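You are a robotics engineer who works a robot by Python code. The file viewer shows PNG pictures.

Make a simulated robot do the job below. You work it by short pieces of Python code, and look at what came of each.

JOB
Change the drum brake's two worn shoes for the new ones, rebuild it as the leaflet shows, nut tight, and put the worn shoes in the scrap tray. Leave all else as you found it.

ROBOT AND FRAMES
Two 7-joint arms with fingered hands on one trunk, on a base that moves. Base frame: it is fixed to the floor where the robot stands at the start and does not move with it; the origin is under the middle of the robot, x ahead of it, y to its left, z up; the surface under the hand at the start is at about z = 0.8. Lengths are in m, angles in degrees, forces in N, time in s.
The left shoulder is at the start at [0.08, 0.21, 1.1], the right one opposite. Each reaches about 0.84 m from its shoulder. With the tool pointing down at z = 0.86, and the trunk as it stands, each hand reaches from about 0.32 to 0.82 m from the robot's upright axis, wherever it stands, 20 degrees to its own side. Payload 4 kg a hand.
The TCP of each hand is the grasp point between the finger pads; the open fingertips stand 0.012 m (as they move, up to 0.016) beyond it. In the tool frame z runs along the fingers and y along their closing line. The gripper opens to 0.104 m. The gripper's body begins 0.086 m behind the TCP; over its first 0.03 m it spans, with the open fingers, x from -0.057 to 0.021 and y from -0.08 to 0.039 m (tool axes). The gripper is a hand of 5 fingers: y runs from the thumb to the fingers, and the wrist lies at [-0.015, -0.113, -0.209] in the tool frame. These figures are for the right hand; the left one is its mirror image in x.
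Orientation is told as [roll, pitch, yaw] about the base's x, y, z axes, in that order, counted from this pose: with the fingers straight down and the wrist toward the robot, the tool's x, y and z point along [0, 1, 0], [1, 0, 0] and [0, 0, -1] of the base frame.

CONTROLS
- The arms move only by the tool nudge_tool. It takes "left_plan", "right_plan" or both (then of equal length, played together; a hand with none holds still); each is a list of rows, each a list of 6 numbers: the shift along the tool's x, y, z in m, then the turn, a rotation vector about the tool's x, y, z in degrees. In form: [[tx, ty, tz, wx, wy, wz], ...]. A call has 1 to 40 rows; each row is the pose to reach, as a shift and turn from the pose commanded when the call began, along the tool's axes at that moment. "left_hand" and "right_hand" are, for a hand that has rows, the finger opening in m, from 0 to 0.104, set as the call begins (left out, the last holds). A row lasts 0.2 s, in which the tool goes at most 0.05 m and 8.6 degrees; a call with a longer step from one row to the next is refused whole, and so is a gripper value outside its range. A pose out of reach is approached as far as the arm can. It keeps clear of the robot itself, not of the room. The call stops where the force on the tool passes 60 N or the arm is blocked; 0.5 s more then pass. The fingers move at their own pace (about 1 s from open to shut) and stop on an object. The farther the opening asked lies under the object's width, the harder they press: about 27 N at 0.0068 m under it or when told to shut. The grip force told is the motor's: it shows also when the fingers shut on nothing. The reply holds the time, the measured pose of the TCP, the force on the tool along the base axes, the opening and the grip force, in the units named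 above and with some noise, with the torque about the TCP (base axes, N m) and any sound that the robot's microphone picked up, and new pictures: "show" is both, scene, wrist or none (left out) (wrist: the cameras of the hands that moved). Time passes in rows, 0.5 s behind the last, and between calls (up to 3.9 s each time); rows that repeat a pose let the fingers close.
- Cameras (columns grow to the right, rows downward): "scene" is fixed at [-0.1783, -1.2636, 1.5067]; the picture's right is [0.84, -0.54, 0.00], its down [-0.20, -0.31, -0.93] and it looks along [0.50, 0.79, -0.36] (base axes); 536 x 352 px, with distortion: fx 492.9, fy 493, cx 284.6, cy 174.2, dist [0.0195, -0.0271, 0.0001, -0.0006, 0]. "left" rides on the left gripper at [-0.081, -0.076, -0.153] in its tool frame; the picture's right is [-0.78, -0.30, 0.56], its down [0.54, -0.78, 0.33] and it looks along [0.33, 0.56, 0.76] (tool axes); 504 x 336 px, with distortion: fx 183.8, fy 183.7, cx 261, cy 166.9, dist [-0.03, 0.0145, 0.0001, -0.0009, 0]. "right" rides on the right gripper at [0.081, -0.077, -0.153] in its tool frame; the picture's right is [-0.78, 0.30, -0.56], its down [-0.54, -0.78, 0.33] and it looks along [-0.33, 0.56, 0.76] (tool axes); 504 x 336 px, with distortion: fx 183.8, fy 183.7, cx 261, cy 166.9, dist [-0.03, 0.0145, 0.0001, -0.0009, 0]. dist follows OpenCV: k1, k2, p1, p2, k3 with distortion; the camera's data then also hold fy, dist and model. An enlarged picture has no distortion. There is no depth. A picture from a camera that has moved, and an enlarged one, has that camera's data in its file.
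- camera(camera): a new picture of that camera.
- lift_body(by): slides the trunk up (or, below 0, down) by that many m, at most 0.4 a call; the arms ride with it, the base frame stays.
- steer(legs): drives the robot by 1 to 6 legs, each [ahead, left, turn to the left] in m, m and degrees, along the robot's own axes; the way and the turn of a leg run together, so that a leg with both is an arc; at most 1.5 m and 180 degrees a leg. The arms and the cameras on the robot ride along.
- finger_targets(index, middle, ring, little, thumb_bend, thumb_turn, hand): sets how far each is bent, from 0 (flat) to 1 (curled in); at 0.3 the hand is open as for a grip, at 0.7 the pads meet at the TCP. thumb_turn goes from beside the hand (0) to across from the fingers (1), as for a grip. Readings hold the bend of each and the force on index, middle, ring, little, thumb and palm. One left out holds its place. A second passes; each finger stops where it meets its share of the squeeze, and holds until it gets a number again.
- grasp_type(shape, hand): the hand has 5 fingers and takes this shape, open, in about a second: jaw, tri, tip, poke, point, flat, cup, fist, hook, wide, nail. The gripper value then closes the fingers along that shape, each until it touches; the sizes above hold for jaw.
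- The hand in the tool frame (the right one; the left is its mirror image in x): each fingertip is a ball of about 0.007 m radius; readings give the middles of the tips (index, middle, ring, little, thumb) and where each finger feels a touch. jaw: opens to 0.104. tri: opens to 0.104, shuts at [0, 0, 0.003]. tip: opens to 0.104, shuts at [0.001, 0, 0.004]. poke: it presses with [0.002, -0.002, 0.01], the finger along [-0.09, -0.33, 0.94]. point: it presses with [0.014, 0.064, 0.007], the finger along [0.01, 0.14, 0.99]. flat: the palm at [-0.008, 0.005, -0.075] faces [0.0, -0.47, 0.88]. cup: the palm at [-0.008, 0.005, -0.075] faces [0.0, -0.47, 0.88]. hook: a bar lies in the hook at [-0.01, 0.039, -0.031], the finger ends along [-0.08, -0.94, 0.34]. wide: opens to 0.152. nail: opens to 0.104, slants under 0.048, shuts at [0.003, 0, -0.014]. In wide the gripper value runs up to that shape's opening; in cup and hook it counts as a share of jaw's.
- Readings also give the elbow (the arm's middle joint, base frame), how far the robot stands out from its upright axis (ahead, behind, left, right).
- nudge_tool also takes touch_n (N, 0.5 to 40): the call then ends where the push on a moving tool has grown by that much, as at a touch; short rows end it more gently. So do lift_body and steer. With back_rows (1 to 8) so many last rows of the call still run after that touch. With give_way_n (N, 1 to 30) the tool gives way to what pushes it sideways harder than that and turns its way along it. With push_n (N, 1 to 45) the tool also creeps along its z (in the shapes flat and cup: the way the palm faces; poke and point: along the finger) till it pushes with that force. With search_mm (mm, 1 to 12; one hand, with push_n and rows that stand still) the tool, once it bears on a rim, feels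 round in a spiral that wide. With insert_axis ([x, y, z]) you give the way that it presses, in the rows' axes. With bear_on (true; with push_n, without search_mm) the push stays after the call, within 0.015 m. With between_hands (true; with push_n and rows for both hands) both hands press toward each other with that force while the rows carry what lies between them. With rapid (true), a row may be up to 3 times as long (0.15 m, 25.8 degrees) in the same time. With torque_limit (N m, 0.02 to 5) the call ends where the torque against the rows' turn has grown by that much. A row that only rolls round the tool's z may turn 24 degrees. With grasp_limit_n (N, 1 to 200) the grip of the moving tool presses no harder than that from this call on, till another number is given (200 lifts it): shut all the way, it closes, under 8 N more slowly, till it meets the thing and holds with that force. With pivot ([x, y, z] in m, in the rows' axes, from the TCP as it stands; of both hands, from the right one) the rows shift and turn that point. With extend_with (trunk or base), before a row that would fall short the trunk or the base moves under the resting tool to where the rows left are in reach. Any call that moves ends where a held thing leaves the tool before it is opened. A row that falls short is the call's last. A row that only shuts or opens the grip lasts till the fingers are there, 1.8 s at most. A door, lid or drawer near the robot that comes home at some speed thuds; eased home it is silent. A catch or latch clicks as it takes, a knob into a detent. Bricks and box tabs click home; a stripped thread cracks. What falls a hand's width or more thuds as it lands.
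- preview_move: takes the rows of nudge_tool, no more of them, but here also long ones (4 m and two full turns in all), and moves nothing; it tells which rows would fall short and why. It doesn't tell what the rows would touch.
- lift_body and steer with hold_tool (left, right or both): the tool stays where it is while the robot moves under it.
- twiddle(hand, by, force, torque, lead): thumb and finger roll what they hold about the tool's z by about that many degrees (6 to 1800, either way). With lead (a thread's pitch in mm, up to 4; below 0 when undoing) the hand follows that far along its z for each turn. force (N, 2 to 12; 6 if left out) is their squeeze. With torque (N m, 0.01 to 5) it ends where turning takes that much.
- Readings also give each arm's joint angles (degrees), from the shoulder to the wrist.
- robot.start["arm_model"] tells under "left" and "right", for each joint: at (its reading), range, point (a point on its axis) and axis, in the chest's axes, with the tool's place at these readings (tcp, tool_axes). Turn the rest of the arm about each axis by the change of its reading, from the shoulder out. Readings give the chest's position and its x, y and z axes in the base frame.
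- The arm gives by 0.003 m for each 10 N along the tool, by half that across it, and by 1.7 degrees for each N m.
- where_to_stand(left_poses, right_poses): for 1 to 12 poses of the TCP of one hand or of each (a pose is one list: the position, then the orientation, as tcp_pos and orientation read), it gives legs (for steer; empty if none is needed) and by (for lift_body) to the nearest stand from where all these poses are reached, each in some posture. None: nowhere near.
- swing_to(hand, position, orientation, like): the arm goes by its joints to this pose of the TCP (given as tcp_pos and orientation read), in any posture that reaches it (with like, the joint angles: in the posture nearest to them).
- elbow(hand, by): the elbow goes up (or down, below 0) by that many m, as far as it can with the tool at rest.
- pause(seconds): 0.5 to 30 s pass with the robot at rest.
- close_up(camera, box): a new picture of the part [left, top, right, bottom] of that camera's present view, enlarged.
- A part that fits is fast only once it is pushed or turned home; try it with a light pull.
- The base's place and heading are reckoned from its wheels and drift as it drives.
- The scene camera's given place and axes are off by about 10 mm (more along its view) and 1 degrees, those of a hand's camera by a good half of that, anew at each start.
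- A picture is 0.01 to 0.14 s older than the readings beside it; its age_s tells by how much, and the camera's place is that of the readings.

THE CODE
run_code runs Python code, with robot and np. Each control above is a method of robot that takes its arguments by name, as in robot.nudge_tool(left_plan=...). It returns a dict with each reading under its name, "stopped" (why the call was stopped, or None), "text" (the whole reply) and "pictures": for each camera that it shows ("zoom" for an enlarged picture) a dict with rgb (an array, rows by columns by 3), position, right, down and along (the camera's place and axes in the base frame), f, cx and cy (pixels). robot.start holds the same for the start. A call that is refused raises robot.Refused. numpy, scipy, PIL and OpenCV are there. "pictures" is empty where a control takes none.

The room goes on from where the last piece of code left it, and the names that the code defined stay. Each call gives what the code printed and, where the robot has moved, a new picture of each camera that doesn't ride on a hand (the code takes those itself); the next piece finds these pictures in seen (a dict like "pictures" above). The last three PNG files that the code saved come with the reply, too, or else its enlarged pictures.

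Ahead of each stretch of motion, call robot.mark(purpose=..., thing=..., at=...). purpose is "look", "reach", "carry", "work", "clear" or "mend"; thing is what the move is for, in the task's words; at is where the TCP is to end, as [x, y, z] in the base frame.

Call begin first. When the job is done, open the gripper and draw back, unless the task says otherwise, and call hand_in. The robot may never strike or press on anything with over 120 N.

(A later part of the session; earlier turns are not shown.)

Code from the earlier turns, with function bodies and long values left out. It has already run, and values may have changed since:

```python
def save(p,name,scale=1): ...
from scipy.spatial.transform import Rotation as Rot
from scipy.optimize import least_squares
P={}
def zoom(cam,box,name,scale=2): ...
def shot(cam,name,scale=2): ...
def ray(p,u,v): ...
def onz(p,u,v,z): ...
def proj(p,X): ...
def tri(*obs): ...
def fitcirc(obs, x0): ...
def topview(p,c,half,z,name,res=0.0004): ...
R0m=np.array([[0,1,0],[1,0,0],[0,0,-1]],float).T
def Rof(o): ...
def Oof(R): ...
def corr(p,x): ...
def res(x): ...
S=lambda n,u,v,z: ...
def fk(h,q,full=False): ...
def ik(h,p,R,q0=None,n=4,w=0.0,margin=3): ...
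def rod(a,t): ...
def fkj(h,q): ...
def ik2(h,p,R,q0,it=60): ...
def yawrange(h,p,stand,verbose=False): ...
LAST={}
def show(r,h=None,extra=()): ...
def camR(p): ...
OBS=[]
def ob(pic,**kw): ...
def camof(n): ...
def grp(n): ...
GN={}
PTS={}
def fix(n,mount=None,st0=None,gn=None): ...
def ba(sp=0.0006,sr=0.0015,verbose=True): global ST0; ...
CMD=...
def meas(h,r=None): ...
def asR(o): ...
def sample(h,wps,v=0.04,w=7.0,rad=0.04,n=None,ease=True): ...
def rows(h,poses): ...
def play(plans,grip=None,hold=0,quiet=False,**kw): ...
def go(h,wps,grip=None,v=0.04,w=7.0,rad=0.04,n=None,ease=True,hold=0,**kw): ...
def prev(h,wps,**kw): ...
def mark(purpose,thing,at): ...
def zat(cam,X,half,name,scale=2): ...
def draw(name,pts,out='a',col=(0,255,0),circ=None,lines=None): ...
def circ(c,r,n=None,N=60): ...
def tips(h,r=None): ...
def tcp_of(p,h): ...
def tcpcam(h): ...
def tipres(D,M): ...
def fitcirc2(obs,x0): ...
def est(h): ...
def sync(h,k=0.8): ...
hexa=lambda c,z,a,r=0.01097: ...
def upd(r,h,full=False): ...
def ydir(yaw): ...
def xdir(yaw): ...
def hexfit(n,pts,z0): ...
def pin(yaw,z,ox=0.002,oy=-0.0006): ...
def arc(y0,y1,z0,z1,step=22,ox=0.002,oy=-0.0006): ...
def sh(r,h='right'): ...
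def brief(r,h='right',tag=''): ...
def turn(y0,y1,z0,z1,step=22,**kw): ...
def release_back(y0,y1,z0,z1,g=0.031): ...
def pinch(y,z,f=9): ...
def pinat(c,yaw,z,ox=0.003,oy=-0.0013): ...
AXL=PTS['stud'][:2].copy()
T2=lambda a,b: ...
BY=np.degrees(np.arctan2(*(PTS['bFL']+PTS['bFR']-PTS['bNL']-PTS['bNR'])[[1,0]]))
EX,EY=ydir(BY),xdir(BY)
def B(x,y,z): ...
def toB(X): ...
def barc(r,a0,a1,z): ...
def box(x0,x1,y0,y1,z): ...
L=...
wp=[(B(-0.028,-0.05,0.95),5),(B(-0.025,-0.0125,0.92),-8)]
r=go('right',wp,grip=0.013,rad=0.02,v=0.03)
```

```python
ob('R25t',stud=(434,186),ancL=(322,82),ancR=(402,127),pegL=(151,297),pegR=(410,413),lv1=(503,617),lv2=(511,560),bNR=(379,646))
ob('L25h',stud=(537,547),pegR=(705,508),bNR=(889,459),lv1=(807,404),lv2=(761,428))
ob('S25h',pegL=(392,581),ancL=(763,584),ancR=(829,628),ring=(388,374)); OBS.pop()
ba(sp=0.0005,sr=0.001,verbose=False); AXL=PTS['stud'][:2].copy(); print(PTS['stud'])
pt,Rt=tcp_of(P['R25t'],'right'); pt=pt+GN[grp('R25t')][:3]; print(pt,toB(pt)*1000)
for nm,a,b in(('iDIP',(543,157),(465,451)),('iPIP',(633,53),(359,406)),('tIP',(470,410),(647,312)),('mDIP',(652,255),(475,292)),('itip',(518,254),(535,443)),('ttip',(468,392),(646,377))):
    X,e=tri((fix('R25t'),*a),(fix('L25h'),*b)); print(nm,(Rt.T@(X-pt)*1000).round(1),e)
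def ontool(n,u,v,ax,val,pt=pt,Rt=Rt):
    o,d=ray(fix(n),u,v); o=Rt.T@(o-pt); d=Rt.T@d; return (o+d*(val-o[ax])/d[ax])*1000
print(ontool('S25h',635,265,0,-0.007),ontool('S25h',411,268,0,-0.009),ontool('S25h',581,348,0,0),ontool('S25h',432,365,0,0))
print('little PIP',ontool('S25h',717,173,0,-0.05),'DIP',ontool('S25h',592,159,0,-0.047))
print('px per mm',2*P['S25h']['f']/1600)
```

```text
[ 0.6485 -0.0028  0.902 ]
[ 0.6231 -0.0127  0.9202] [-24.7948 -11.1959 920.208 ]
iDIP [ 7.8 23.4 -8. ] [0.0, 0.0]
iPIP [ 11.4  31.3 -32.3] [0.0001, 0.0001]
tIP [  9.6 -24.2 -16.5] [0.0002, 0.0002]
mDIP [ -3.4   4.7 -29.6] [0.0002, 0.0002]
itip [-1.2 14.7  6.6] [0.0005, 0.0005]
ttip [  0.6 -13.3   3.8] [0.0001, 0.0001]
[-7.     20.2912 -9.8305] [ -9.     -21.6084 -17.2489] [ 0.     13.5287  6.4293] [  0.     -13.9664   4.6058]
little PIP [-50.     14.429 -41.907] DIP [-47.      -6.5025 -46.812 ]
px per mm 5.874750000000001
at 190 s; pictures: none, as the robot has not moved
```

```python
def sd_cyl(X,cx,cy,r,z1):
    a=np.hypot(X[:,0]-cx,X[:,1]-cy)-r; b=X[:,2]-z1
    return np.hypot(np.maximum(a,0),np.maximum(b,0))+np.minimum(np.maximum(a,b),0)
def sd_box(X,x0,x1,y0,y1,z1):
    d=np.stack([np.maximum(x0-X[:,0],X[:,0]-x1),np.maximum(y0-X[:,1],X[:,1]-y1),X[:,2]-z1],1)
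    return np.linalg.norm(np.maximum(d,0),axis=1)+np.minimum(d.max(1),0)
def sd_arc(X,r0,r1,a0,a1,z1):
    r=np.hypot(X[:,0],X[:,1]); a=np.abs(np.degrees(np.arctan2(X[:,1],X[:,0])))
    da=np.radians(np.maximum(a0-a,a-a1)); rc=r*np.cos(np.maximum(da,0))
    d=np.stack([np.maximum(r0-rc,rc-r1),r*np.sin(np.clip(da,-1.5,1.5)),X[:,2]-z1],1)
    return np.linalg.norm(np.maximum(d,0),axis=1)+np.minimum(d.max(1),0)
def obst(X,lin=53.5):
    return {'spindle':sd_cyl(X,0,0,9.2,863.9),'stud':sd_cyl(X,0,0,6,902),'cam':sd_box(X,-49,-32,-3.3,3.3,847.5),'rim':sd_arc(X,46,50,30,152,858.3),'lin':sd_arc(X,50,lin,35,147,857.5),
            'web':sd_arc(X,35,48,10,176,843),'peg':np.minimum(sd_cyl(X,-25,29,2.2,858.8),sd_cyl(X,-25,-29,2.2,858.8))}
def seg(a,b,r0,r1,n=7): t=np.linspace(0,1,n)[:,None]; return np.c_[np.array(a)*(1-t)+np.array(b)*t,r0*(1-t[:,0])+r1*t[:,0]]
def handmodel(gap):
    d=(gap-13)/2
    I=np.r_[seg([0.6,13+d,3.5],[0.7,22+d*0.8,-9],6.7,6.9),seg([0.7,22+d*.8,-9],[3,31+d*.5,-32],7,7.7),seg([3,31+d*.5,-32],[8,27,-72],7.7,8.5),seg([-1.5,22+d*.8,-9],[3,22+d*.8,-9],6.3,6.3,3)]
    T=np.r_[seg([0,-14.7-d,3.2],[0,-23.5-d*.8,-17],8.2,8.7),seg([0,-23.5-d*.8,-17],[0,-38-d*.4,-48],8.7,10)]
    F=np.r_[seg([-11,4.7,-29.6],[-12,28,-35],7,7.5),seg([-27,0,-37],[-28,23,-39],7,7.5),seg([-41,-6.5,-46],[-43,14.4,-42],6.5,7)]
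    return {'index':I,'thumb':T,'fold':F}
def toolB(s,tau,phi,h,dl,gap=11.5):
    # rotation in brake frame: tau leans the hand's top to -y, phi lowers the thumb
    R=Rot.from_euler('z',dl,degrees=True).as_matrix()@Rot.from_euler('y',-phi,degrees=True).as_matrix()@Rot.from_euler('x',tau,degrees=True).as_matrix()@R0m
    up=Rot.from_euler('y',-phi,degrees=True).apply([0,0,1])
    c=np.array([-25,-s,851.5])+h*up
    return c-R@np.array([0.3,-0.1,3.35]),R
def clear(x,gap=11.5,rep=False,mode='z'):
    p,R=toolB(*x,gap=gap); out={}
    for nm,S in handmodel(gap).items():
        for up in (0,4,8,14,22,32,45):
            X=S[:,:3]@R.T+p+up*np.array([0,-0.1,1])
            for k,v in obst(X).items(): out[nm+'-'+k]=min(out.get(nm+'-'+k,99),(v-S[:,3]).min())
    if rep: return {k:round(v,1) for k,v in out.items() if v<4}
    return min(out.values())
from scipy.optimize import minimize
for dl in (0,-3):
  for h in (1.5,3):
    best=None
    for x0 in ([11.5,15,8],[13,10,14],[10,25,5]):
        s=minimize(lambda v:-clear([v[0],v[1],v[2],h,dl])+0.01*abs(v[1])+0.01*abs(v[2]),x0,method='Nelder-Mead',options={'maxfev':150,'initial_simplex':np.array([x0,np.add(x0,[1,0,0]),np.add(x0,[0,5,0]),np.add(x0,[0,0,4])],float)})
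        if best is None or s.fun<best.fun: best=s
    print(dl,h,best.x.round(1),clear([*best.x,h,dl],rep=True))
```

```text
0 1.5 [12.2 11.   8.9] {'index-spindle': np.float64(-0.3), 'index-stud': np.float64(1.0), 'thumb-cam': np.float64(1.7), 'thumb-rim': np.float64(-0.3), 'thumb-web': np.float64(-0.3)}
0 3 [11.5 13.4 12.4] {'index-spindle': np.float64(0.3), 'index-stud': np.float64(1.6), 'thumb-cam': np.float64(1.2), 'thumb-rim': np.float64(0.3), 'thumb-web': np.float64(0.3)}
-3 1.5 [11.5 18.2  5.8] {'index-spindle': np.float64(0.4), 'index-stud': np.float64(2.5), 'thumb-cam': np.float64(0.6), 'thumb-rim': np.float64(0.4), 'thumb-web': np.float64(0.4)}
-3 3 [11.8 13.4 10.1] {'index-spindle': np.float64(0.9), 'index-stud': np.float64(2.3), 'thumb-cam': np.float64(1.1), 'thumb-rim': np.float64(0.9), 'thumb-web': np.float64(0.9)}
at 190 s; pictures: none, as the robot has not moved
```

```python
RB=rod([0,0,1],np.radians(BY))
def fromB(pR): p,R=pR; return B(p[0]/1000,p[1]/1000,p[2]/1000),RB@R
SPX=[11.7,14,10,2.5,-2]
print(clear(SPX,11,rep=True))
SPp,SPR=fromB(toolB(*SPX)); print(SPp,Oof(SPR))
wp=[(SPp+[0,-0.005,0.05],SPR),(SPp+[0,-0.0012,0.014],SPR)]
prev('right',wp)
r=go('right',wp,grip=0.011,v=0.012,w=5,rad=0.005); print(r['right_fingertips']); sync('right')
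zoom('right',[215,150,305,250],'R26t'); zat('left',B(-0.015,-0.005,0.872),42,'L26h'); zat('scene',B(-0.02,-0.005,0.87),22,'S26h')
```

```text
{'index-spindle': np.float64(0.6), 'index-stud': np.float64(2.1), 'thumb-cam': np.float64(1.1), 'thumb-rim': np.float64(0.5), 'thumb-web': np.float64(0.5)}
[ 0.6219 -0.0142  0.8571] [ 14.     -10.      -4.8779]
6 rows: every row is in reach
right fingertips at the last pose, as now bent (base frame): [[0.636, -0.015, 0.87], [0.609, -0.035, 0.913], [0.604, -0.052, 0.917], [0.601, -0.064, 0.92], [0.609, -0.014, 0.866]]
t 192.9 stopped: None
  right pos [0.6214, -0.0159, 0.8699] ori [14.2, -9.6, -5.0] F [-0.5, -0.1, -0.1] M [0.01, 0.02, 0.02] gap 0.0118 grip 0.1 ff [0.0, 0.0, 0.0, 0.0, 0.1, 0.0]
  + right joints allow a turn about the tool's z of [80.0, -40.0]
    meas-cmd mm [-0.5 -0.5 -1.2] deg [ 0.23  0.38 -0.09] q [51.4, 85.5, -105.2, 134.3, 27.0, -73.0, 104.0] chest z 1.1014
[[0.0008, 0.0123, 0.0038], [-0.0095, -0.004, -0.0472], [-0.0251, -0.0069, -0.0553], [-0.0364, -0.008, -0.0614], [0.0, -0.0147, 0.0032]]
  est right [ 0.6224 -0.0157  0.87  ] [14.23 -9.63 -4.92]
at 193 s; pictures: scene, R26t.png, L26h.png, S26h.png
```

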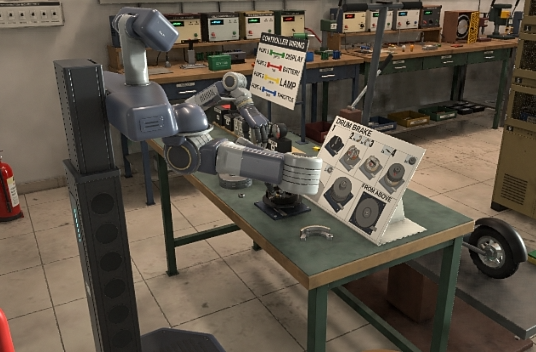

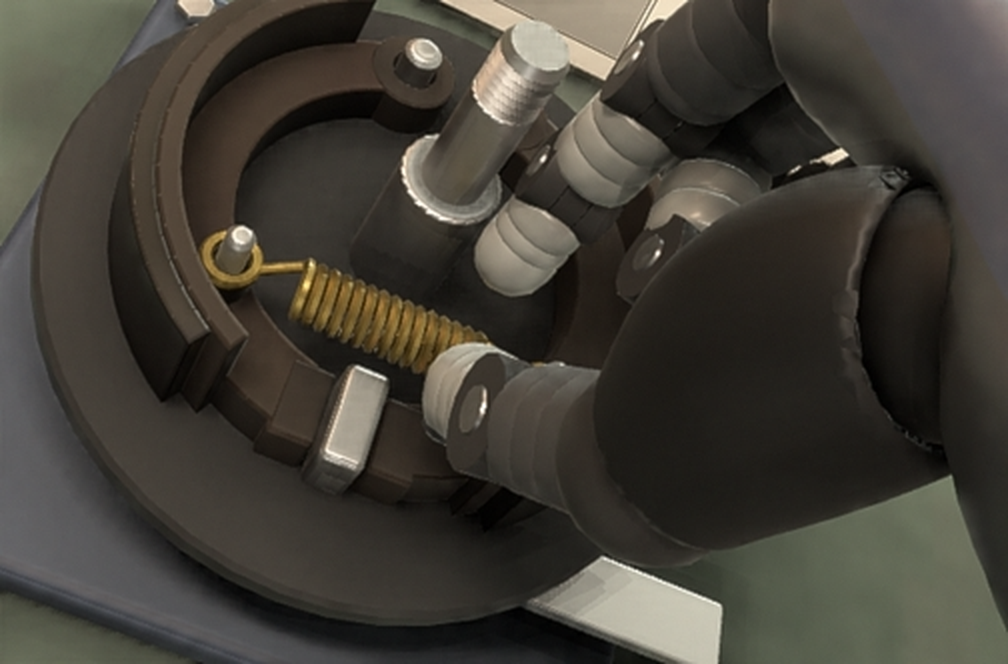

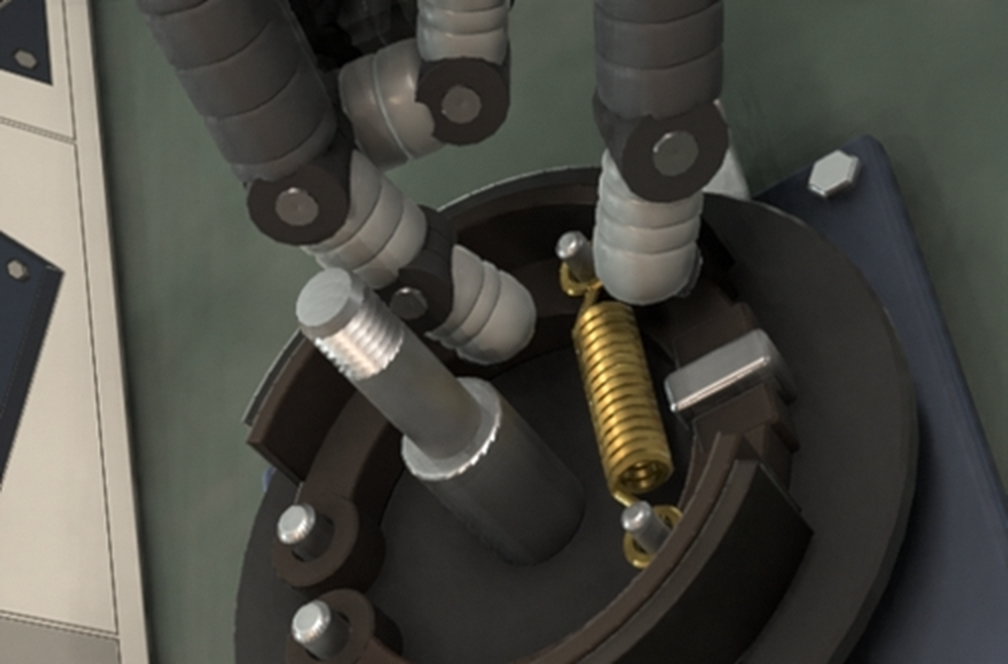

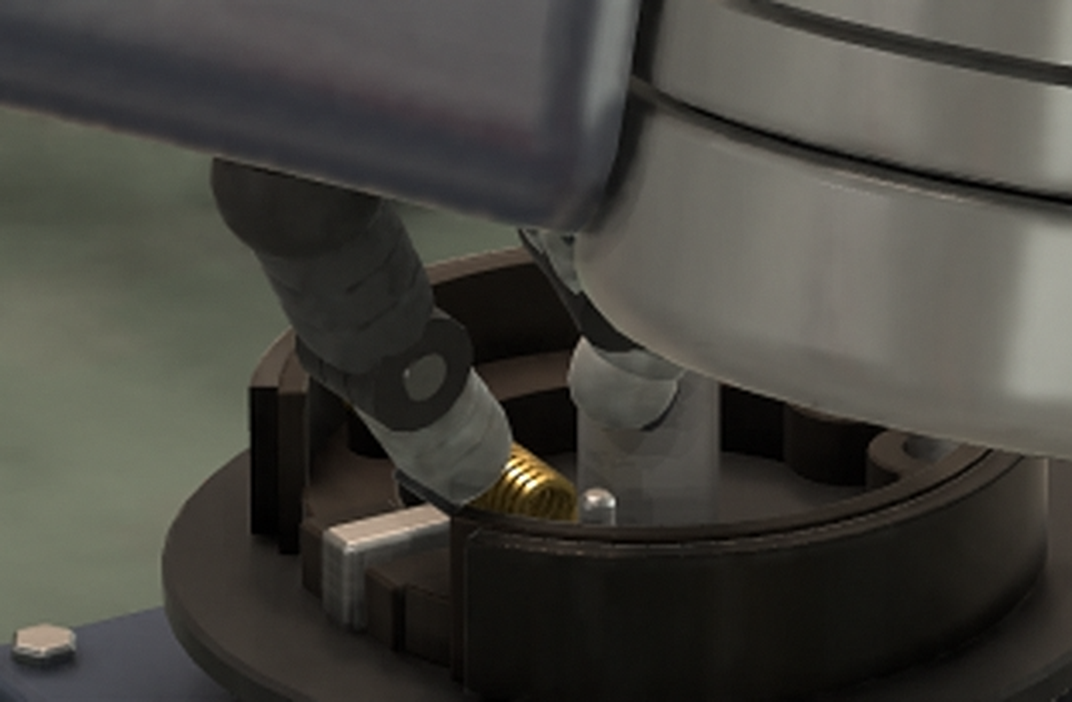

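```python
def locate(n,sp=0.0006,sr=0.0012,**kw):
    X=np.array([PTS[k] for k in kw]); uv=np.array(list(kw.values()),float)
    def f(g): return np.r_[((proj(fix(n,gn=g),X)-uv)/1.5).ravel(),g[:3]/sp,g[3:]/sr]
    s=least_squares(f,np.zeros(6),x_scale=0.001); g=s.x; GN[grp(n)]=g
    h=camof(n); pt,Rt=tcp_of(P[n],h); Rg=Rot.from_rotvec(g[3:]).as_matrix(); c=np.array(P[n]['position'])
    pt=c+g[:3]+Rg@(pt-c); Rt=Rg@Rt
    print('locate',n,'tcp',pt,Oof(Rt).round(2),'res',(s.fun[:-6]*1.5).round(1)); return pt,Rt
pt,Rt=locate('R26t',stud=(540,46),ancL=(421,51),pegL=(240,236),lv2=(721,605))
locate('L26h',stud=(325,298),ancR=(295,523),ancL=(311,620),pegL=(637,515),pegR=(572,244),bNR=(833,173))
print(toB(pt)*1000, 'target',toolB(*SPX)[0])
T=pt+np.array(LAST['right_fingertips'])@Rt.T; print(toB(T[0])*1000,toB(T[4])*1000)
for nm,a,b in(('itip',(517,258),(497,324)),('ttip',(473,393),(645,254))):
    X,e=tri((fix('R26t'),*a),(fix('L26h'),*b)); print(nm,toB(X)*1000,e)
cp=fix('L26h')['position']; draw('L26h',[],'a',lines=[circ(T[0],0.0067,T[0]-cp),circ(T[4],0.0082,T[4]-cp)])
```

```text
locate R26t tcp [ 0.622  -0.0163  0.8703] [14.2  -9.63 -4.91] res [-0.8 -0.9  1.8  0.2 -0.9  0.7  0.8  0.8]
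locate L26h tcp [0.6499 0.1804 0.9592] [ -0.01   0.19 -79.85] res [ 0.6 -1.3  0.2  0.3 -0.8  1.8  0.3  0.6 -1.  -0.7  0.6 -0.6]
[-25.7927 -14.8068 870.2667] target [-25.9256 -12.785  857.109 ]
[-13.0307 -13.5516 868.8853] [-39.7292 -13.5264 864.7485]
itip [-11.4655 -14.8651 865.2651] [0.0003, 0.0003]
ttip [-37.8052 -13.9198 863.4636] [0.0001, 0.0001]
at 193 s; pictures: a.png
```

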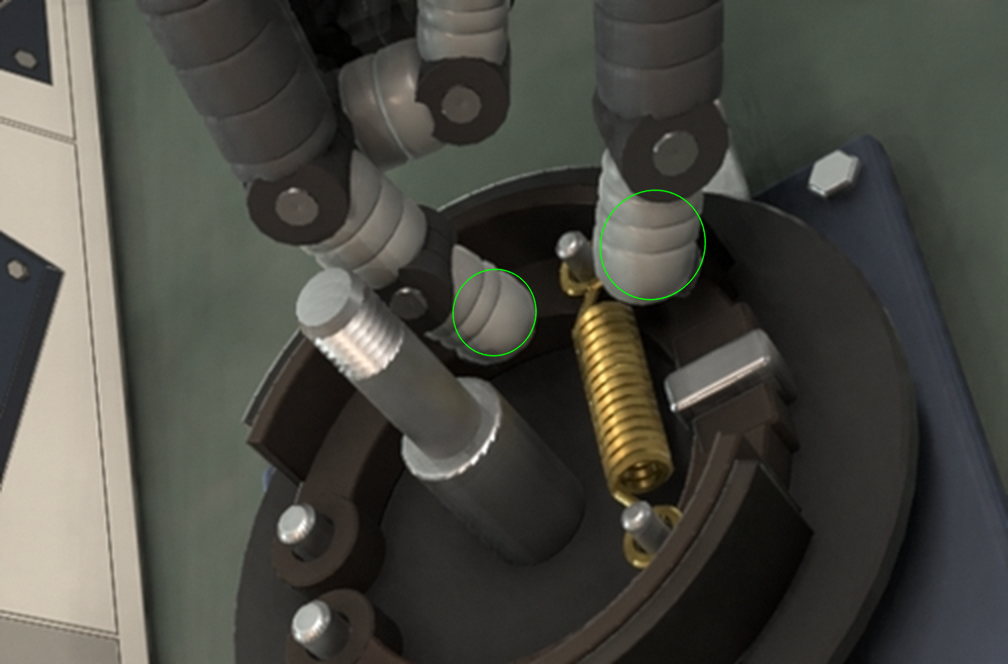

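```python
CMD['right']=[pt.copy(),Rt.copy()]
r=go('right',[(SPp+[0,0,0.0003],SPR)],v=0.002,ease=False,touch_n=3); sh(r)
zoom('right',[215,150,305,250],'R27t'); zat('left',B(-0.015,-0.005,0.872),42,'L27h')
```

```text
t 195.0 stopped: stopped in row 7 (right hand): the force on the tool changed by as much as was asked; the commanded pose now lies on the row's line, as far along as the tool got
  right pos [0.6219, -0.0143, 0.8619] ori [13.9, -10.1, -4.9] F [-0.5, -0.7, 0.6] M [-0.02, -0.01, 0.01] gap 0.0119 grip 0.0 ff [0.1, 0.0, 0.0, 0.1, 0.5, 0.1]
  + right_touch [None, None, None, None, [-0.0058, -0.0134, 0.0113]]
  + right joints allow a turn about the tool's z of [80.0, -40.0]
  + stopped in row 7 (right hand) the force on the tool changed by as much as was asked; the commanded pose now lies on the row's line, as far along as the tool got
    meas-cmd mm [0. 0. 0.] deg [-0.11 -0.09 -0.04] q [50.8, 83.6, -107.6, 133.7, 23.5, -73.5, 104.6] chest z 1.1014
    tips [0.0008, 0.0123, 0.0038] [-0.0003, -0.013, 0.0038] touch [None, None, None, None, [-0.0058, -0.0134, 0.0113]] meanF None
at 195 s; pictures: scene, R27t.png, L27h.png
```

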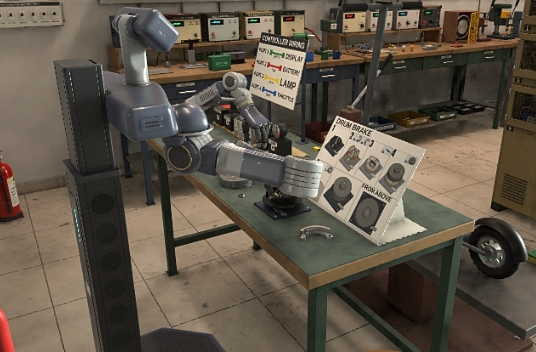

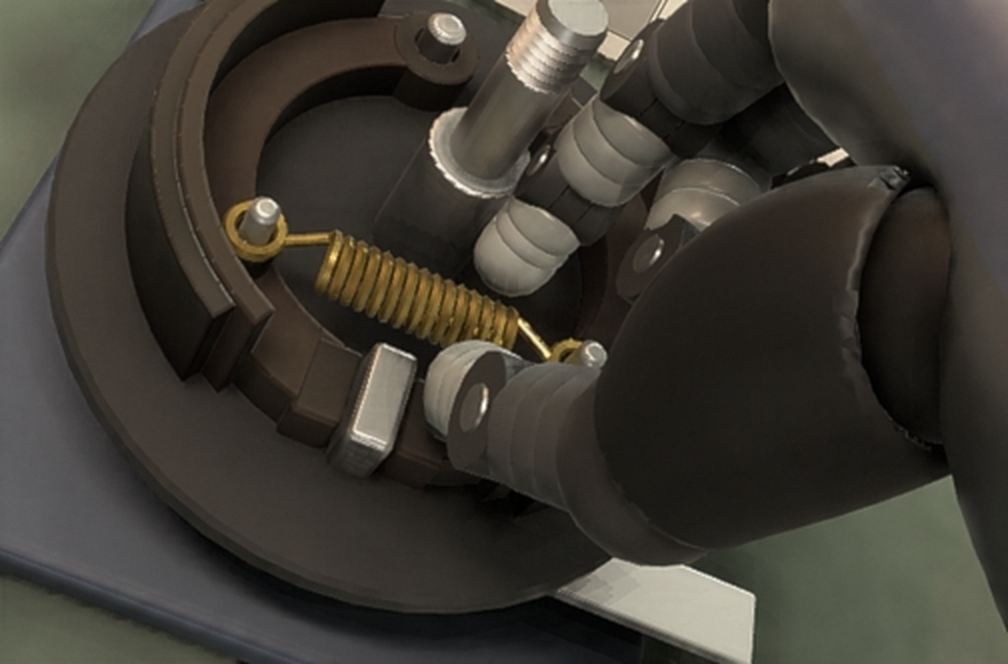

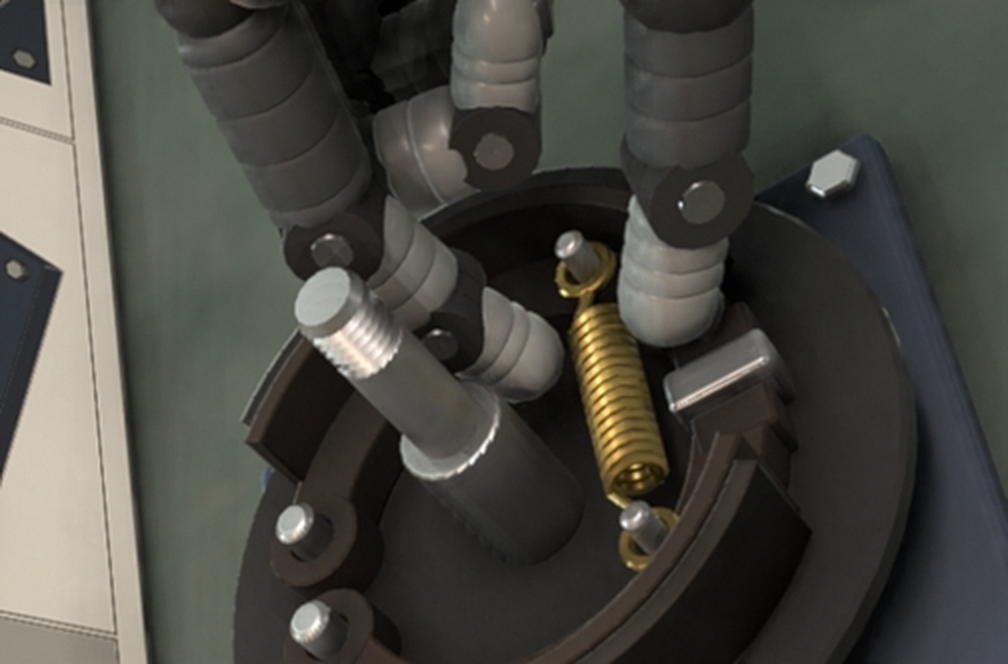

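```python
pt,Rt=locate('R27t',stud=(577,13),ancL=(448,27),pegL=(265,209),lv2=(754,594))
print(toB(pt)*1000)
T=pt+np.array(LAST['right_fingertips'])@Rt.T; print(toB(T[0])*1000,toB(T[4])*1000)
tc=pt+Rt@np.array([-0.0058,-0.0134,0.0113]); print('touch',toB(tc)*1000)
locate('L27h',stud=(323,298),ancR=(293,523),ancL=(310,620),pegL=(636,515),pegR=(570,244),bNR=(832,173))
cp=fix('L27h')['position']; draw('L27h',[tc],'a',lines=[circ(T[0],0.0067,T[0]-cp),circ(T[4],0.0082,T[4]-cp)])
# toe and web heights
for nm,o in (('toeL corner',(('R25t',191,388),('R24s',346,297),('R26t',296,361))),('toeL outer',(('R25t',160,446),('R24s',246,290),('R26t',263,427))),('toeR outer',(('R24s',297,464),('L24s',692,207)))):
    X,e=tri(*[(fix(n),u,v) for n,u,v in o]); print(nm,toB(X)*1000,e)
zat('left',B(-0.035,-0.012,0.85),14,'L27z'); zat('scene',B(-0.03,-0.01,0.86),16,'S27h')
```

```text
locate R27t tcp [ 0.622  -0.0144  0.8609] [ 13.88 -10.01  -4.79] res [ 0.8 -2.2 -1.2 -0.2 -0.4  0.5 -0.3  2.3]
[-25.8323 -12.9843 860.8961]
[-13.0627 -11.7205 859.5892] [-37.9526 -11.9594 854.9335]
touch [-36.9703 -15.5337 846.3943]
locate L27h tcp [0.6499 0.1803 0.9591] [ -0.01   0.19 -79.85] res [ 1.1 -1.3  0.6  0.3 -1.3  1.8 -0.1  0.6 -0.5 -0.7  0.1 -0.6]
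toeL corner [-33.8118  12.0356 845.2715] [0.0002, 0.0001, 0.0003]
toeL outer [-46.0276  13.1197 843.8943] [0.0004, 0.0001, 0.0004]
toeR outer [-45.9274 -12.3932 844.3938] [0.0005, 0.0005]
at 195 s; pictures: a.png, L27z.png, S27h.png
```

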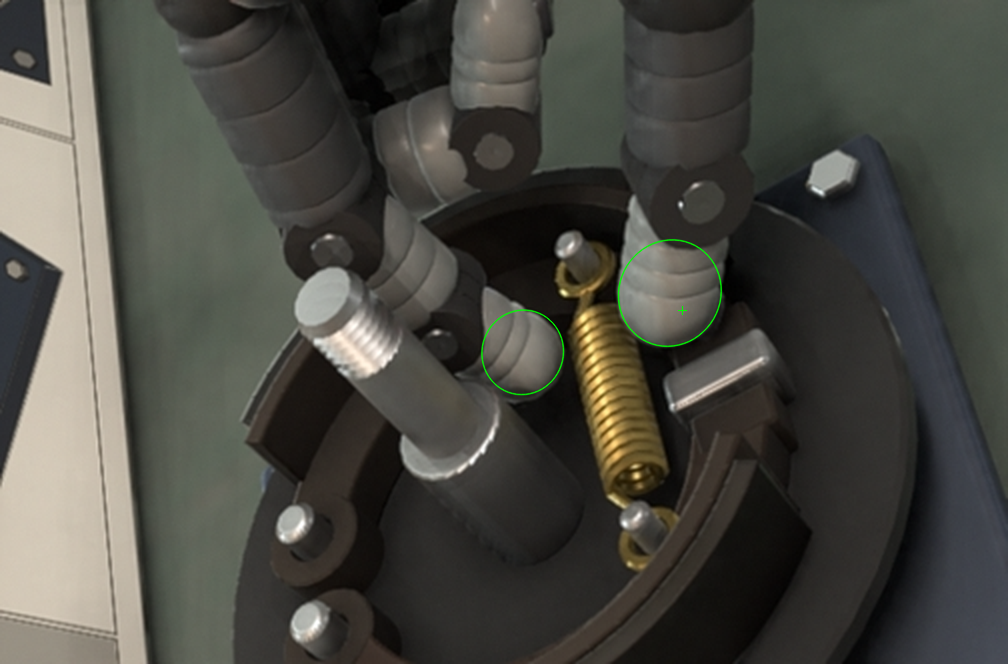

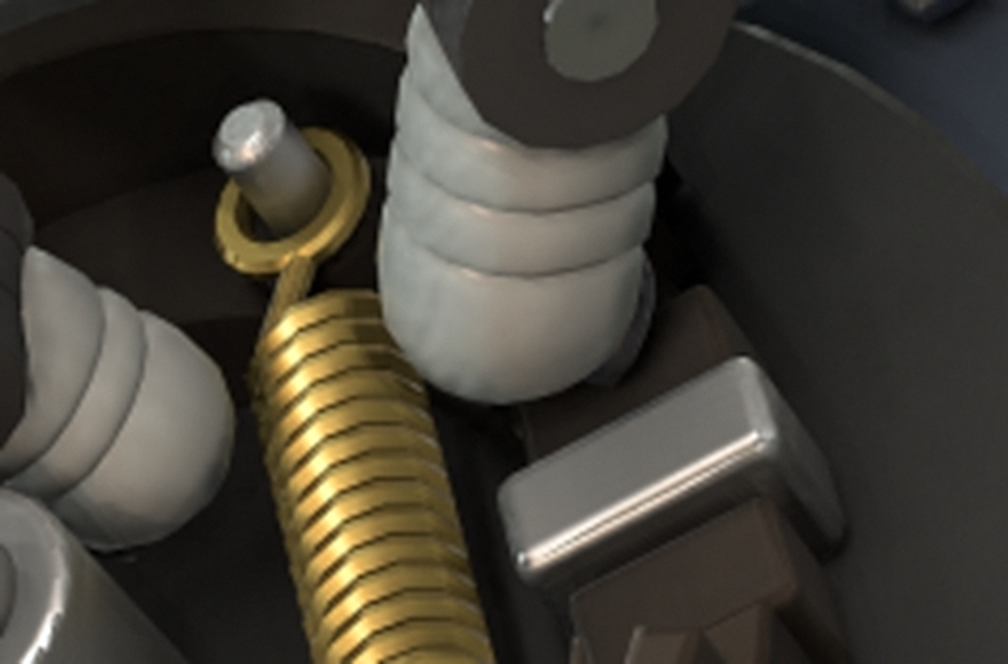

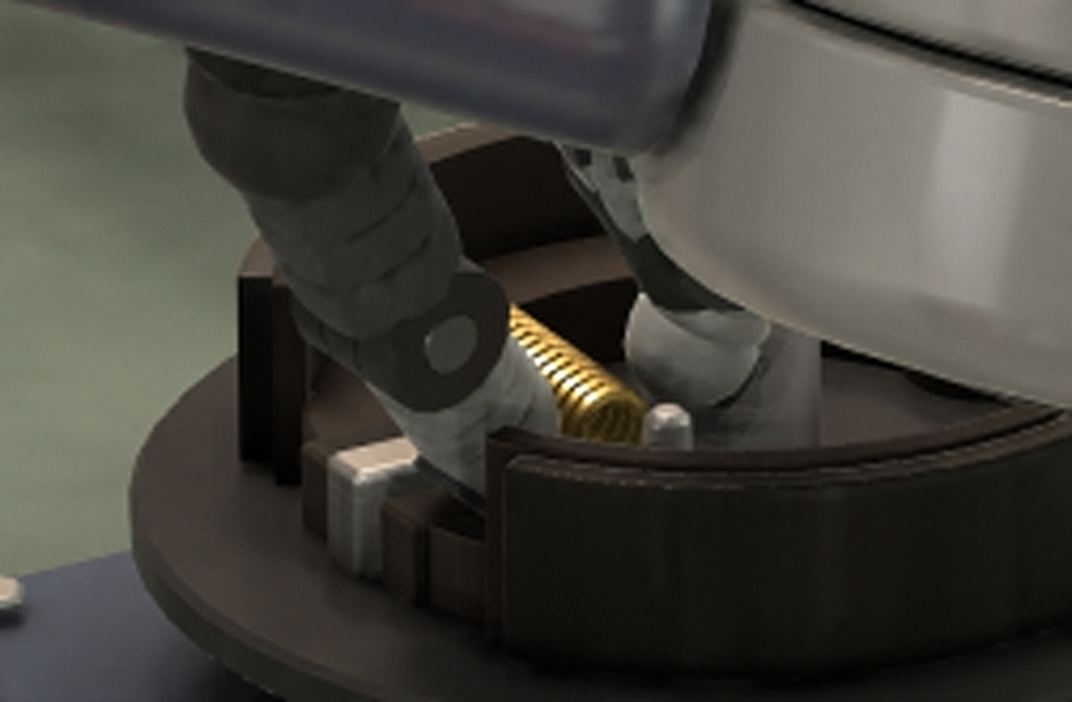

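```python
def toolB2(s,tau,phi,dl,zth=854.9,xm=-25.0):
    R=Rot.from_euler('z',dl,degrees=True).as_matrix()@Rot.from_euler('y',-phi,degrees=True).as_matrix()@Rot.from_euler('x',tau,degrees=True).as_matrix()@R0m
    c=R@np.array([0.3,-0.1,3.6]); th=R@np.array([0,-13.7,3.5])
    return np.array([xm-c[0],-s-c[1],zth-th[2]]),R
def clear2(p,R,gap=11):
    out={}
    for nm,S in handmodel(gap).items():
        X=S[:,:3]@R.T+p
        for k,v in obst(X).items(): out[nm+'-'+k]=round(float((v-S[:,3]).min()),1)
    return {k:v for k,v in out.items() if v<3}
print('now',clear2(toB(pt)*1000,RB.T@Rt))
for phi in (3,0):
  for tau in (14,20):
    for s,dl in ((12,-2),(12.7,-2),(12.3,-4)):
        p,R=toolB2(s,tau,phi,dl); print(phi,tau,s,dl,(p+R@np.array([0.8,12.3,3.8])).round(1),clear2(p,R))
```

```text
now {'index-spindle': 1.2, 'index-stud': 2.2, 'thumb-rim': 0.8}
3 14 12 -2 [-12.6 -11.9 856.2] {'index-spindle': 0.1, 'index-stud': 1.6, 'thumb-rim': 0.5}
3 14 12.7 -2 [-12.6 -12.6 856.2] {'index-spindle': 0.7, 'index-stud': 2.2, 'thumb-rim': -0.1}
3 14 12.3 -4 [-12.6 -12.6 856.2] {'index-spindle': 0.9, 'index-stud': 2.6, 'thumb-rim': 0.8}
3 20 12 -2 [-12.6 -11.9 856.3] {'index-spindle': 0.8, 'index-stud': 2.9, 'thumb-rim': -0.2}
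3 20 12.7 -2 [-12.6 -12.6 856.3] {'index-spindle': 1.4, 'thumb-rim': -0.8}
3 20 12.3 -4 [-12.6 -12.6 856.3] {'index-spindle': 1.6, 'thumb-rim': 0.1}
0 14 12 -2 [-12.6 -11.9 854.8] {'index-spindle': -0.4, 'index-stud': 1.4, 'thumb-rim': 0.5}
0 14 12.7 -2 [-12.6 -12.6 854.8] {'index-spindle': 0.1, 'index-stud': 2.1, 'thumb-rim': -0.1}
0 14 12.3 -4 [-12.6 -12.6 854.8] {'index-spindle': 0.4, 'index-stud': 2.4, 'thumb-rim': 0.8}
0 20 12 -2 [-12.6 -11.9 854.9] {'index-spindle': 0.6, 'index-stud': 2.7, 'thumb-rim': -0.2}
0 20 12.7 -2 [-12.6 -12.6 854.9] {'index-spindle': 1.2, 'thumb-rim': -0.8}
0 20 12.3 -4 [-12.6 -12.6 854.9] {'index-spindle': 1.5, 'thumb-rim': 0.1}
at 195 s; pictures: none, as the robot has not moved
```

```python
CMD['right']=[pt.copy(),Rt.copy()]
SPp,SPR=fromB(toolB2(12.3,15,1.5,-2.5,855.0,-24.7))
r=go('right',[(SPp,SPR)],v=0.002,w=2.5,ease=False,touch_n=4); sh(r)
zoom('right',[215,150,305,250],'R28t')
if r['stopped'] is None:
    r=play({'right':[tuple(CMD['right'])]},{'right':0.0},hold=4,grasp_limit_n=5); sh(r)
zoom('right',[215,150,305,250],'R29t'); zat('left',B(-0.015,-0.005,0.872),42,'L29h')
```

```text
t 196.2 stopped: None
  right pos [0.6226, -0.0141, 0.859] ori [14.9, -1.8, -5.4] F [-0.1, -0.6, 0.6] M [0.0, 0.01, -0.01] gap 0.0124 grip 0.1 ff [0.5, 0.0, 0.1, 0.1, 0.6, 0.0]
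  + right_touch [[0.0072, 0.0216, -0.004], None, None, None, [-0.0035, -0.012, 0.0083]]
  + right joints allow a turn about the tool's z of [90.0, -40.0]
    meas-cmd mm [-0.5  0.9  0.3] deg [-0.13 -0.29 -0.02] q [51.6, 85.9, -101.9, 129.8, 39.0, -69.7, 99.1] chest z 1.1014
    tips [0.0008, 0.0123, 0.0038] [-0.0003, -0.013, 0.0038] touch [[0.0072, 0.0216, -0.004], None, None, None, [-0.0035, -0.012, 0.0083]] meanF None
t 197.9 stopped: None
  right pos [0.6224, -0.0141, 0.8589] ori [14.9, -1.8, -5.4] F [-0.5, 0.8, 0.4] M [0.0, 0.02, 0.01] gap 0.0085 grip 4.8 ff [4.0, 0.0, 0.0, 0.0, 5.0, 0.1]
  + left_mean force [-0.01, -0.16, -0.11]
  + right_mean force [-0.37, 0.06, 0.92]
  + right_touch [[0.0017, 0.0049, 0.0048], None, None, None, [-0.0003, -0.0066, 0.0054]]
  + right joints allow a turn about the tool's z of [90.0, -40.0]
    meas-cmd mm [-0.7  0.9  0.2] deg [-0.13 -0.29 -0.02] q [51.6, 85.9, -102.0, 129.8, 38.9, -69.8, 99.2] chest z 1.1014
    tips [0.0008, 0.0101, 0.0031] [0.0, -0.0108, 0.0028] touch [[0.0017, 0.0049, 0.0048], None, None, None, [-0.0003, -0.0066, 0.0054]] meanF [-0.37, 0.06, 0.92]
at 198 s; pictures: scene, R28t.png, R29t.png, L29h.png
```

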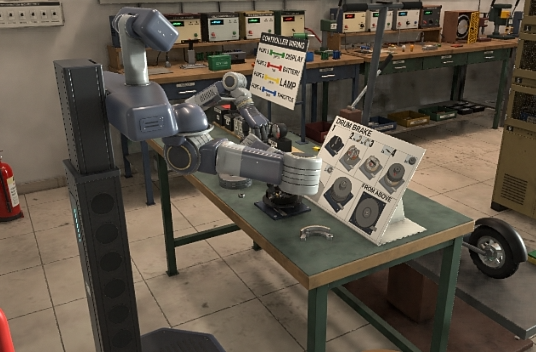

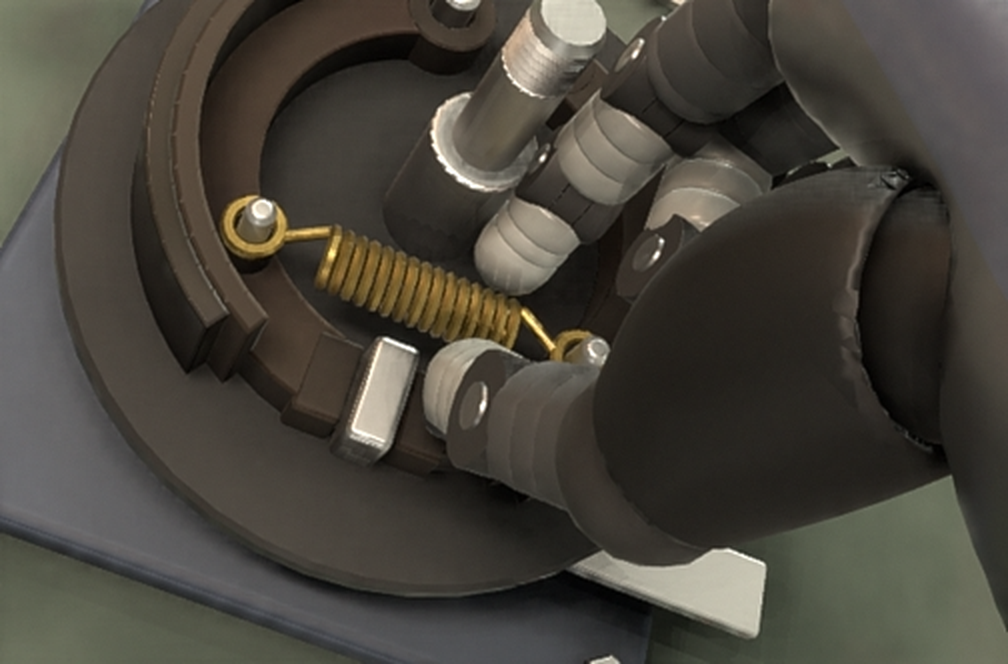

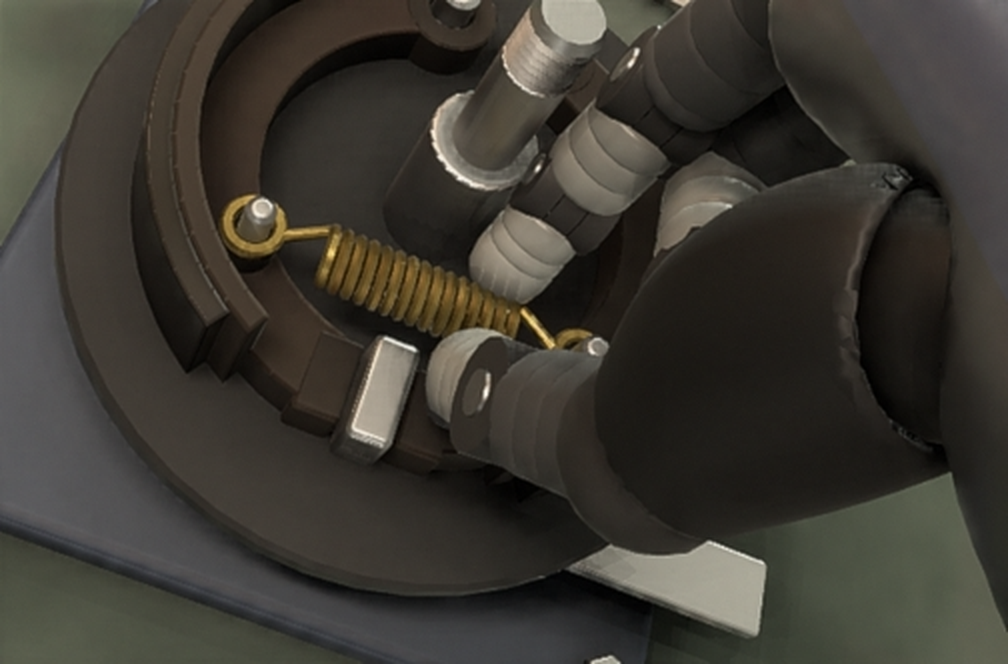

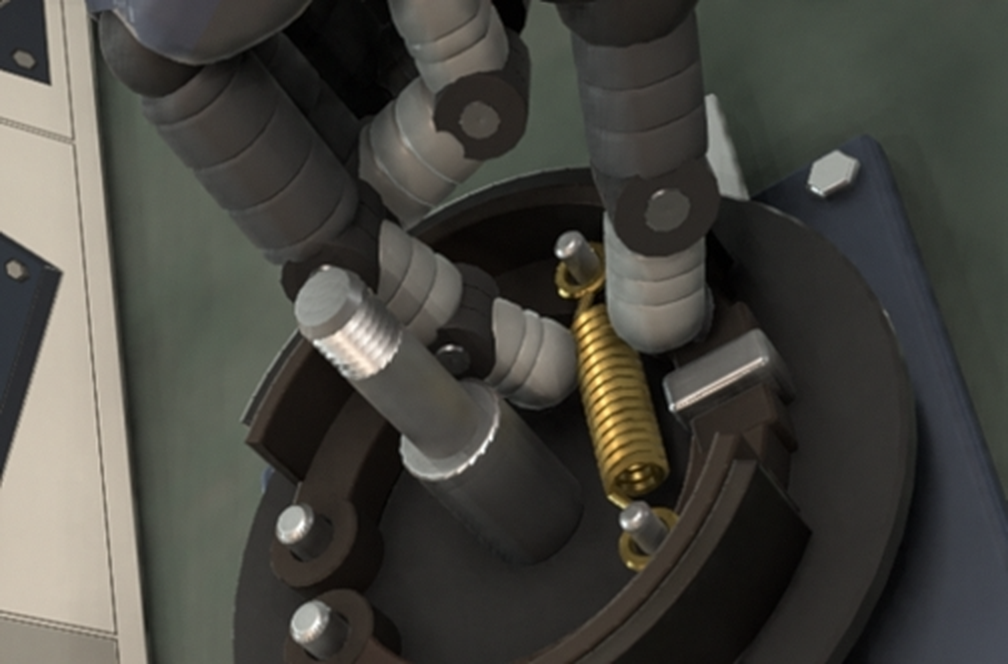

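```python
pt,Rt=locate('R29t',stud=(574,16),pegL=(261,209),lv2=(766,563),lv1=(754,637))
SPG=[pt.copy(),Rt.copy()]; print(toB(pt)*1000)
p0,Rc=CMD['right']; mark('work','spring',p0+[0,0,0.014])
r=go('right',[(p0+[-0.0003,-0.0005,0.003],None),(p0+[-0.0003,-0.0005,0.014],None)],v=0.002,ease=False,rad=0.001,touch_n=3); sh(r)
zoom('right',[215,150,305,250],'R30t'); zat('left',B(-0.015,-0.005,0.872),42,'L30h')
```

```text
locate R29t tcp [ 0.6226 -0.0151  0.8591] [14.91 -1.84 -5.49] res [-1.6 -0.3 -0.5  0.5 -0.9  0.8  3.3 -1.9]
[-25.2433 -13.6215 859.0571]
t 200.4 stopped: None
  right pos [0.624, -0.0152, 0.8722] ori [14.9, -1.9, -5.4] F [1.1, 0.6, -0.3] M [0.0, 0.04, -0.02] gap 0.0085 grip 5.2 ff [4.0, 0.0, 0.0, 0.1, 4.1, 0.0]
  + right_touch [[0.0012, 0.0054, 0.0039], None, None, None, [-0.0004, -0.0049, 0.0045]]
  + right joints allow a turn about the tool's z of [90.0, -30.0]
    meas-cmd mm [ 1.2  0.3 -0.5] deg [-0.14 -0.39 -0.03] q [51.7, 88.0, -99.3, 130.4, 42.4, -70.2, 98.6] chest z 1.1026
    tips [0.0008, 0.0101, 0.0031] [0.0, -0.0108, 0.0028] touch [[0.0012, 0.0054, 0.0039], None, None, None, [-0.0004, -0.0049, 0.0045]] meanF None
at 200 s; pictures: scene, R30t.png, L30h.png
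```

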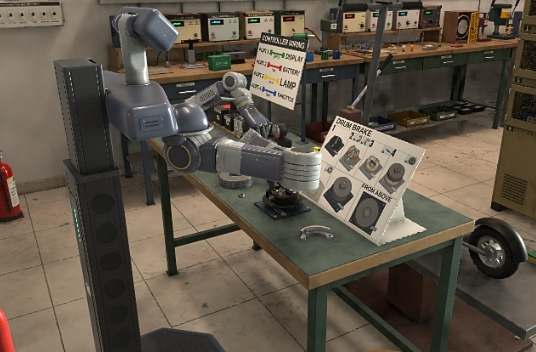

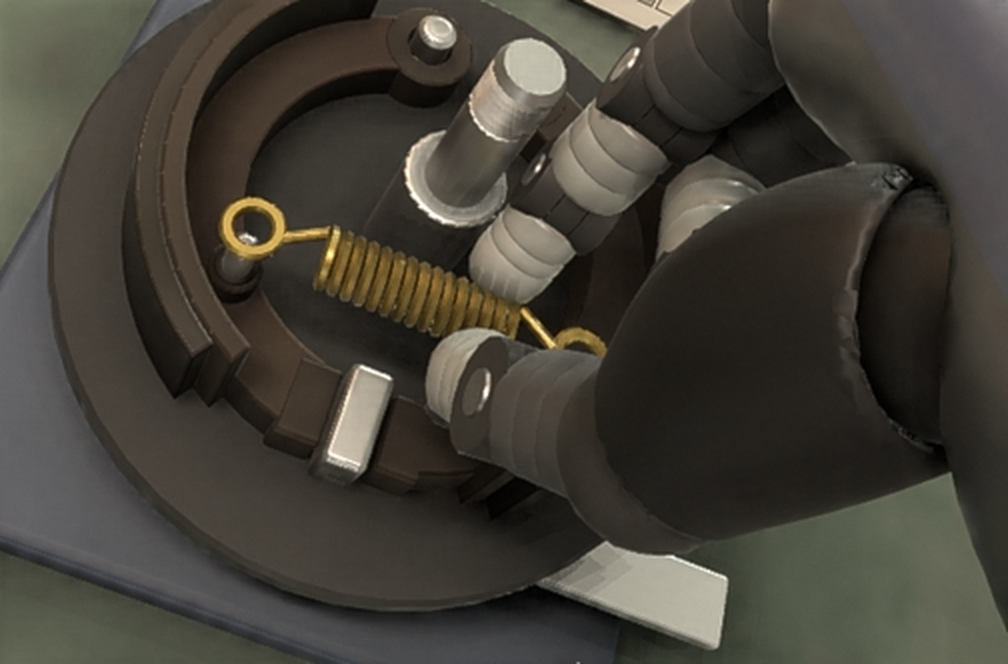

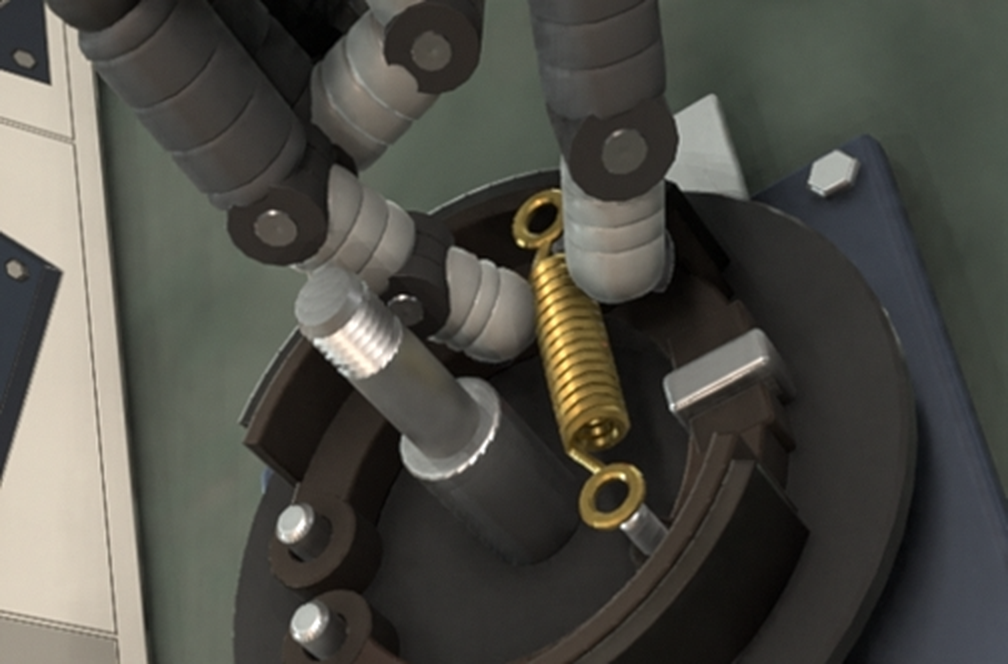

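```python
def longprev(h,wps):
    print(robot.preview_move(**{h+'_plan':rows(h,[(np.array(p,float),asR(o)) for p,o in wps])})['text'].split('\n')[0])
longprev('left',[([0.65,0.045,0.857],-93),([0.65,0.045,0.95],-93),([0.70,0.48,0.9],-60),([0.70,0.48,0.83],-60),([0.65,0.1,0.96],-93),([0.646,-0.053,0.857],-93),([0.646,-0.053,0.95],-93),([0.62,-0.195,0.9],-116),([0.62,-0.195,0.823],-116)])
longprev('left',[([0.70,0.45,0.9],-60),([0.66,0.55,0.92],10),([0.64,0.63,0.88],72),([0.64,0.63,0.823],72),([0.64,0.63,0.92],72),([0.64,0.3,0.96],-10),([0.646,-0.053,0.95],-93),([0.646,-0.053,0.857],-93)])
Rk=rod([0,0,1],np.radians(62))@CMD['right'][1]; print(Oof(Rk))
wpR=[(CMD['right'][0]+[-0.004,-0.006,0.06],None),([0.59,-0.15,0.95],rod([0,0,1],np.radians(25))@CMD['right'][1]),([0.56,-0.335,0.92],Rk)]
prev('right',wpR)
```

```text
every row is in reach
every row is in reach
[15.     -1.5    56.6221]
13 rows: every row is in reach
right fingertips at the last pose, as now bent (base frame): [[0.563, -0.325, 0.916], [0.575, -0.35, 0.972], [0.588, -0.363, 0.973], [0.598, -0.37, 0.976], [0.552, -0.343, 0.916]]
at 200 s; pictures: scene
```

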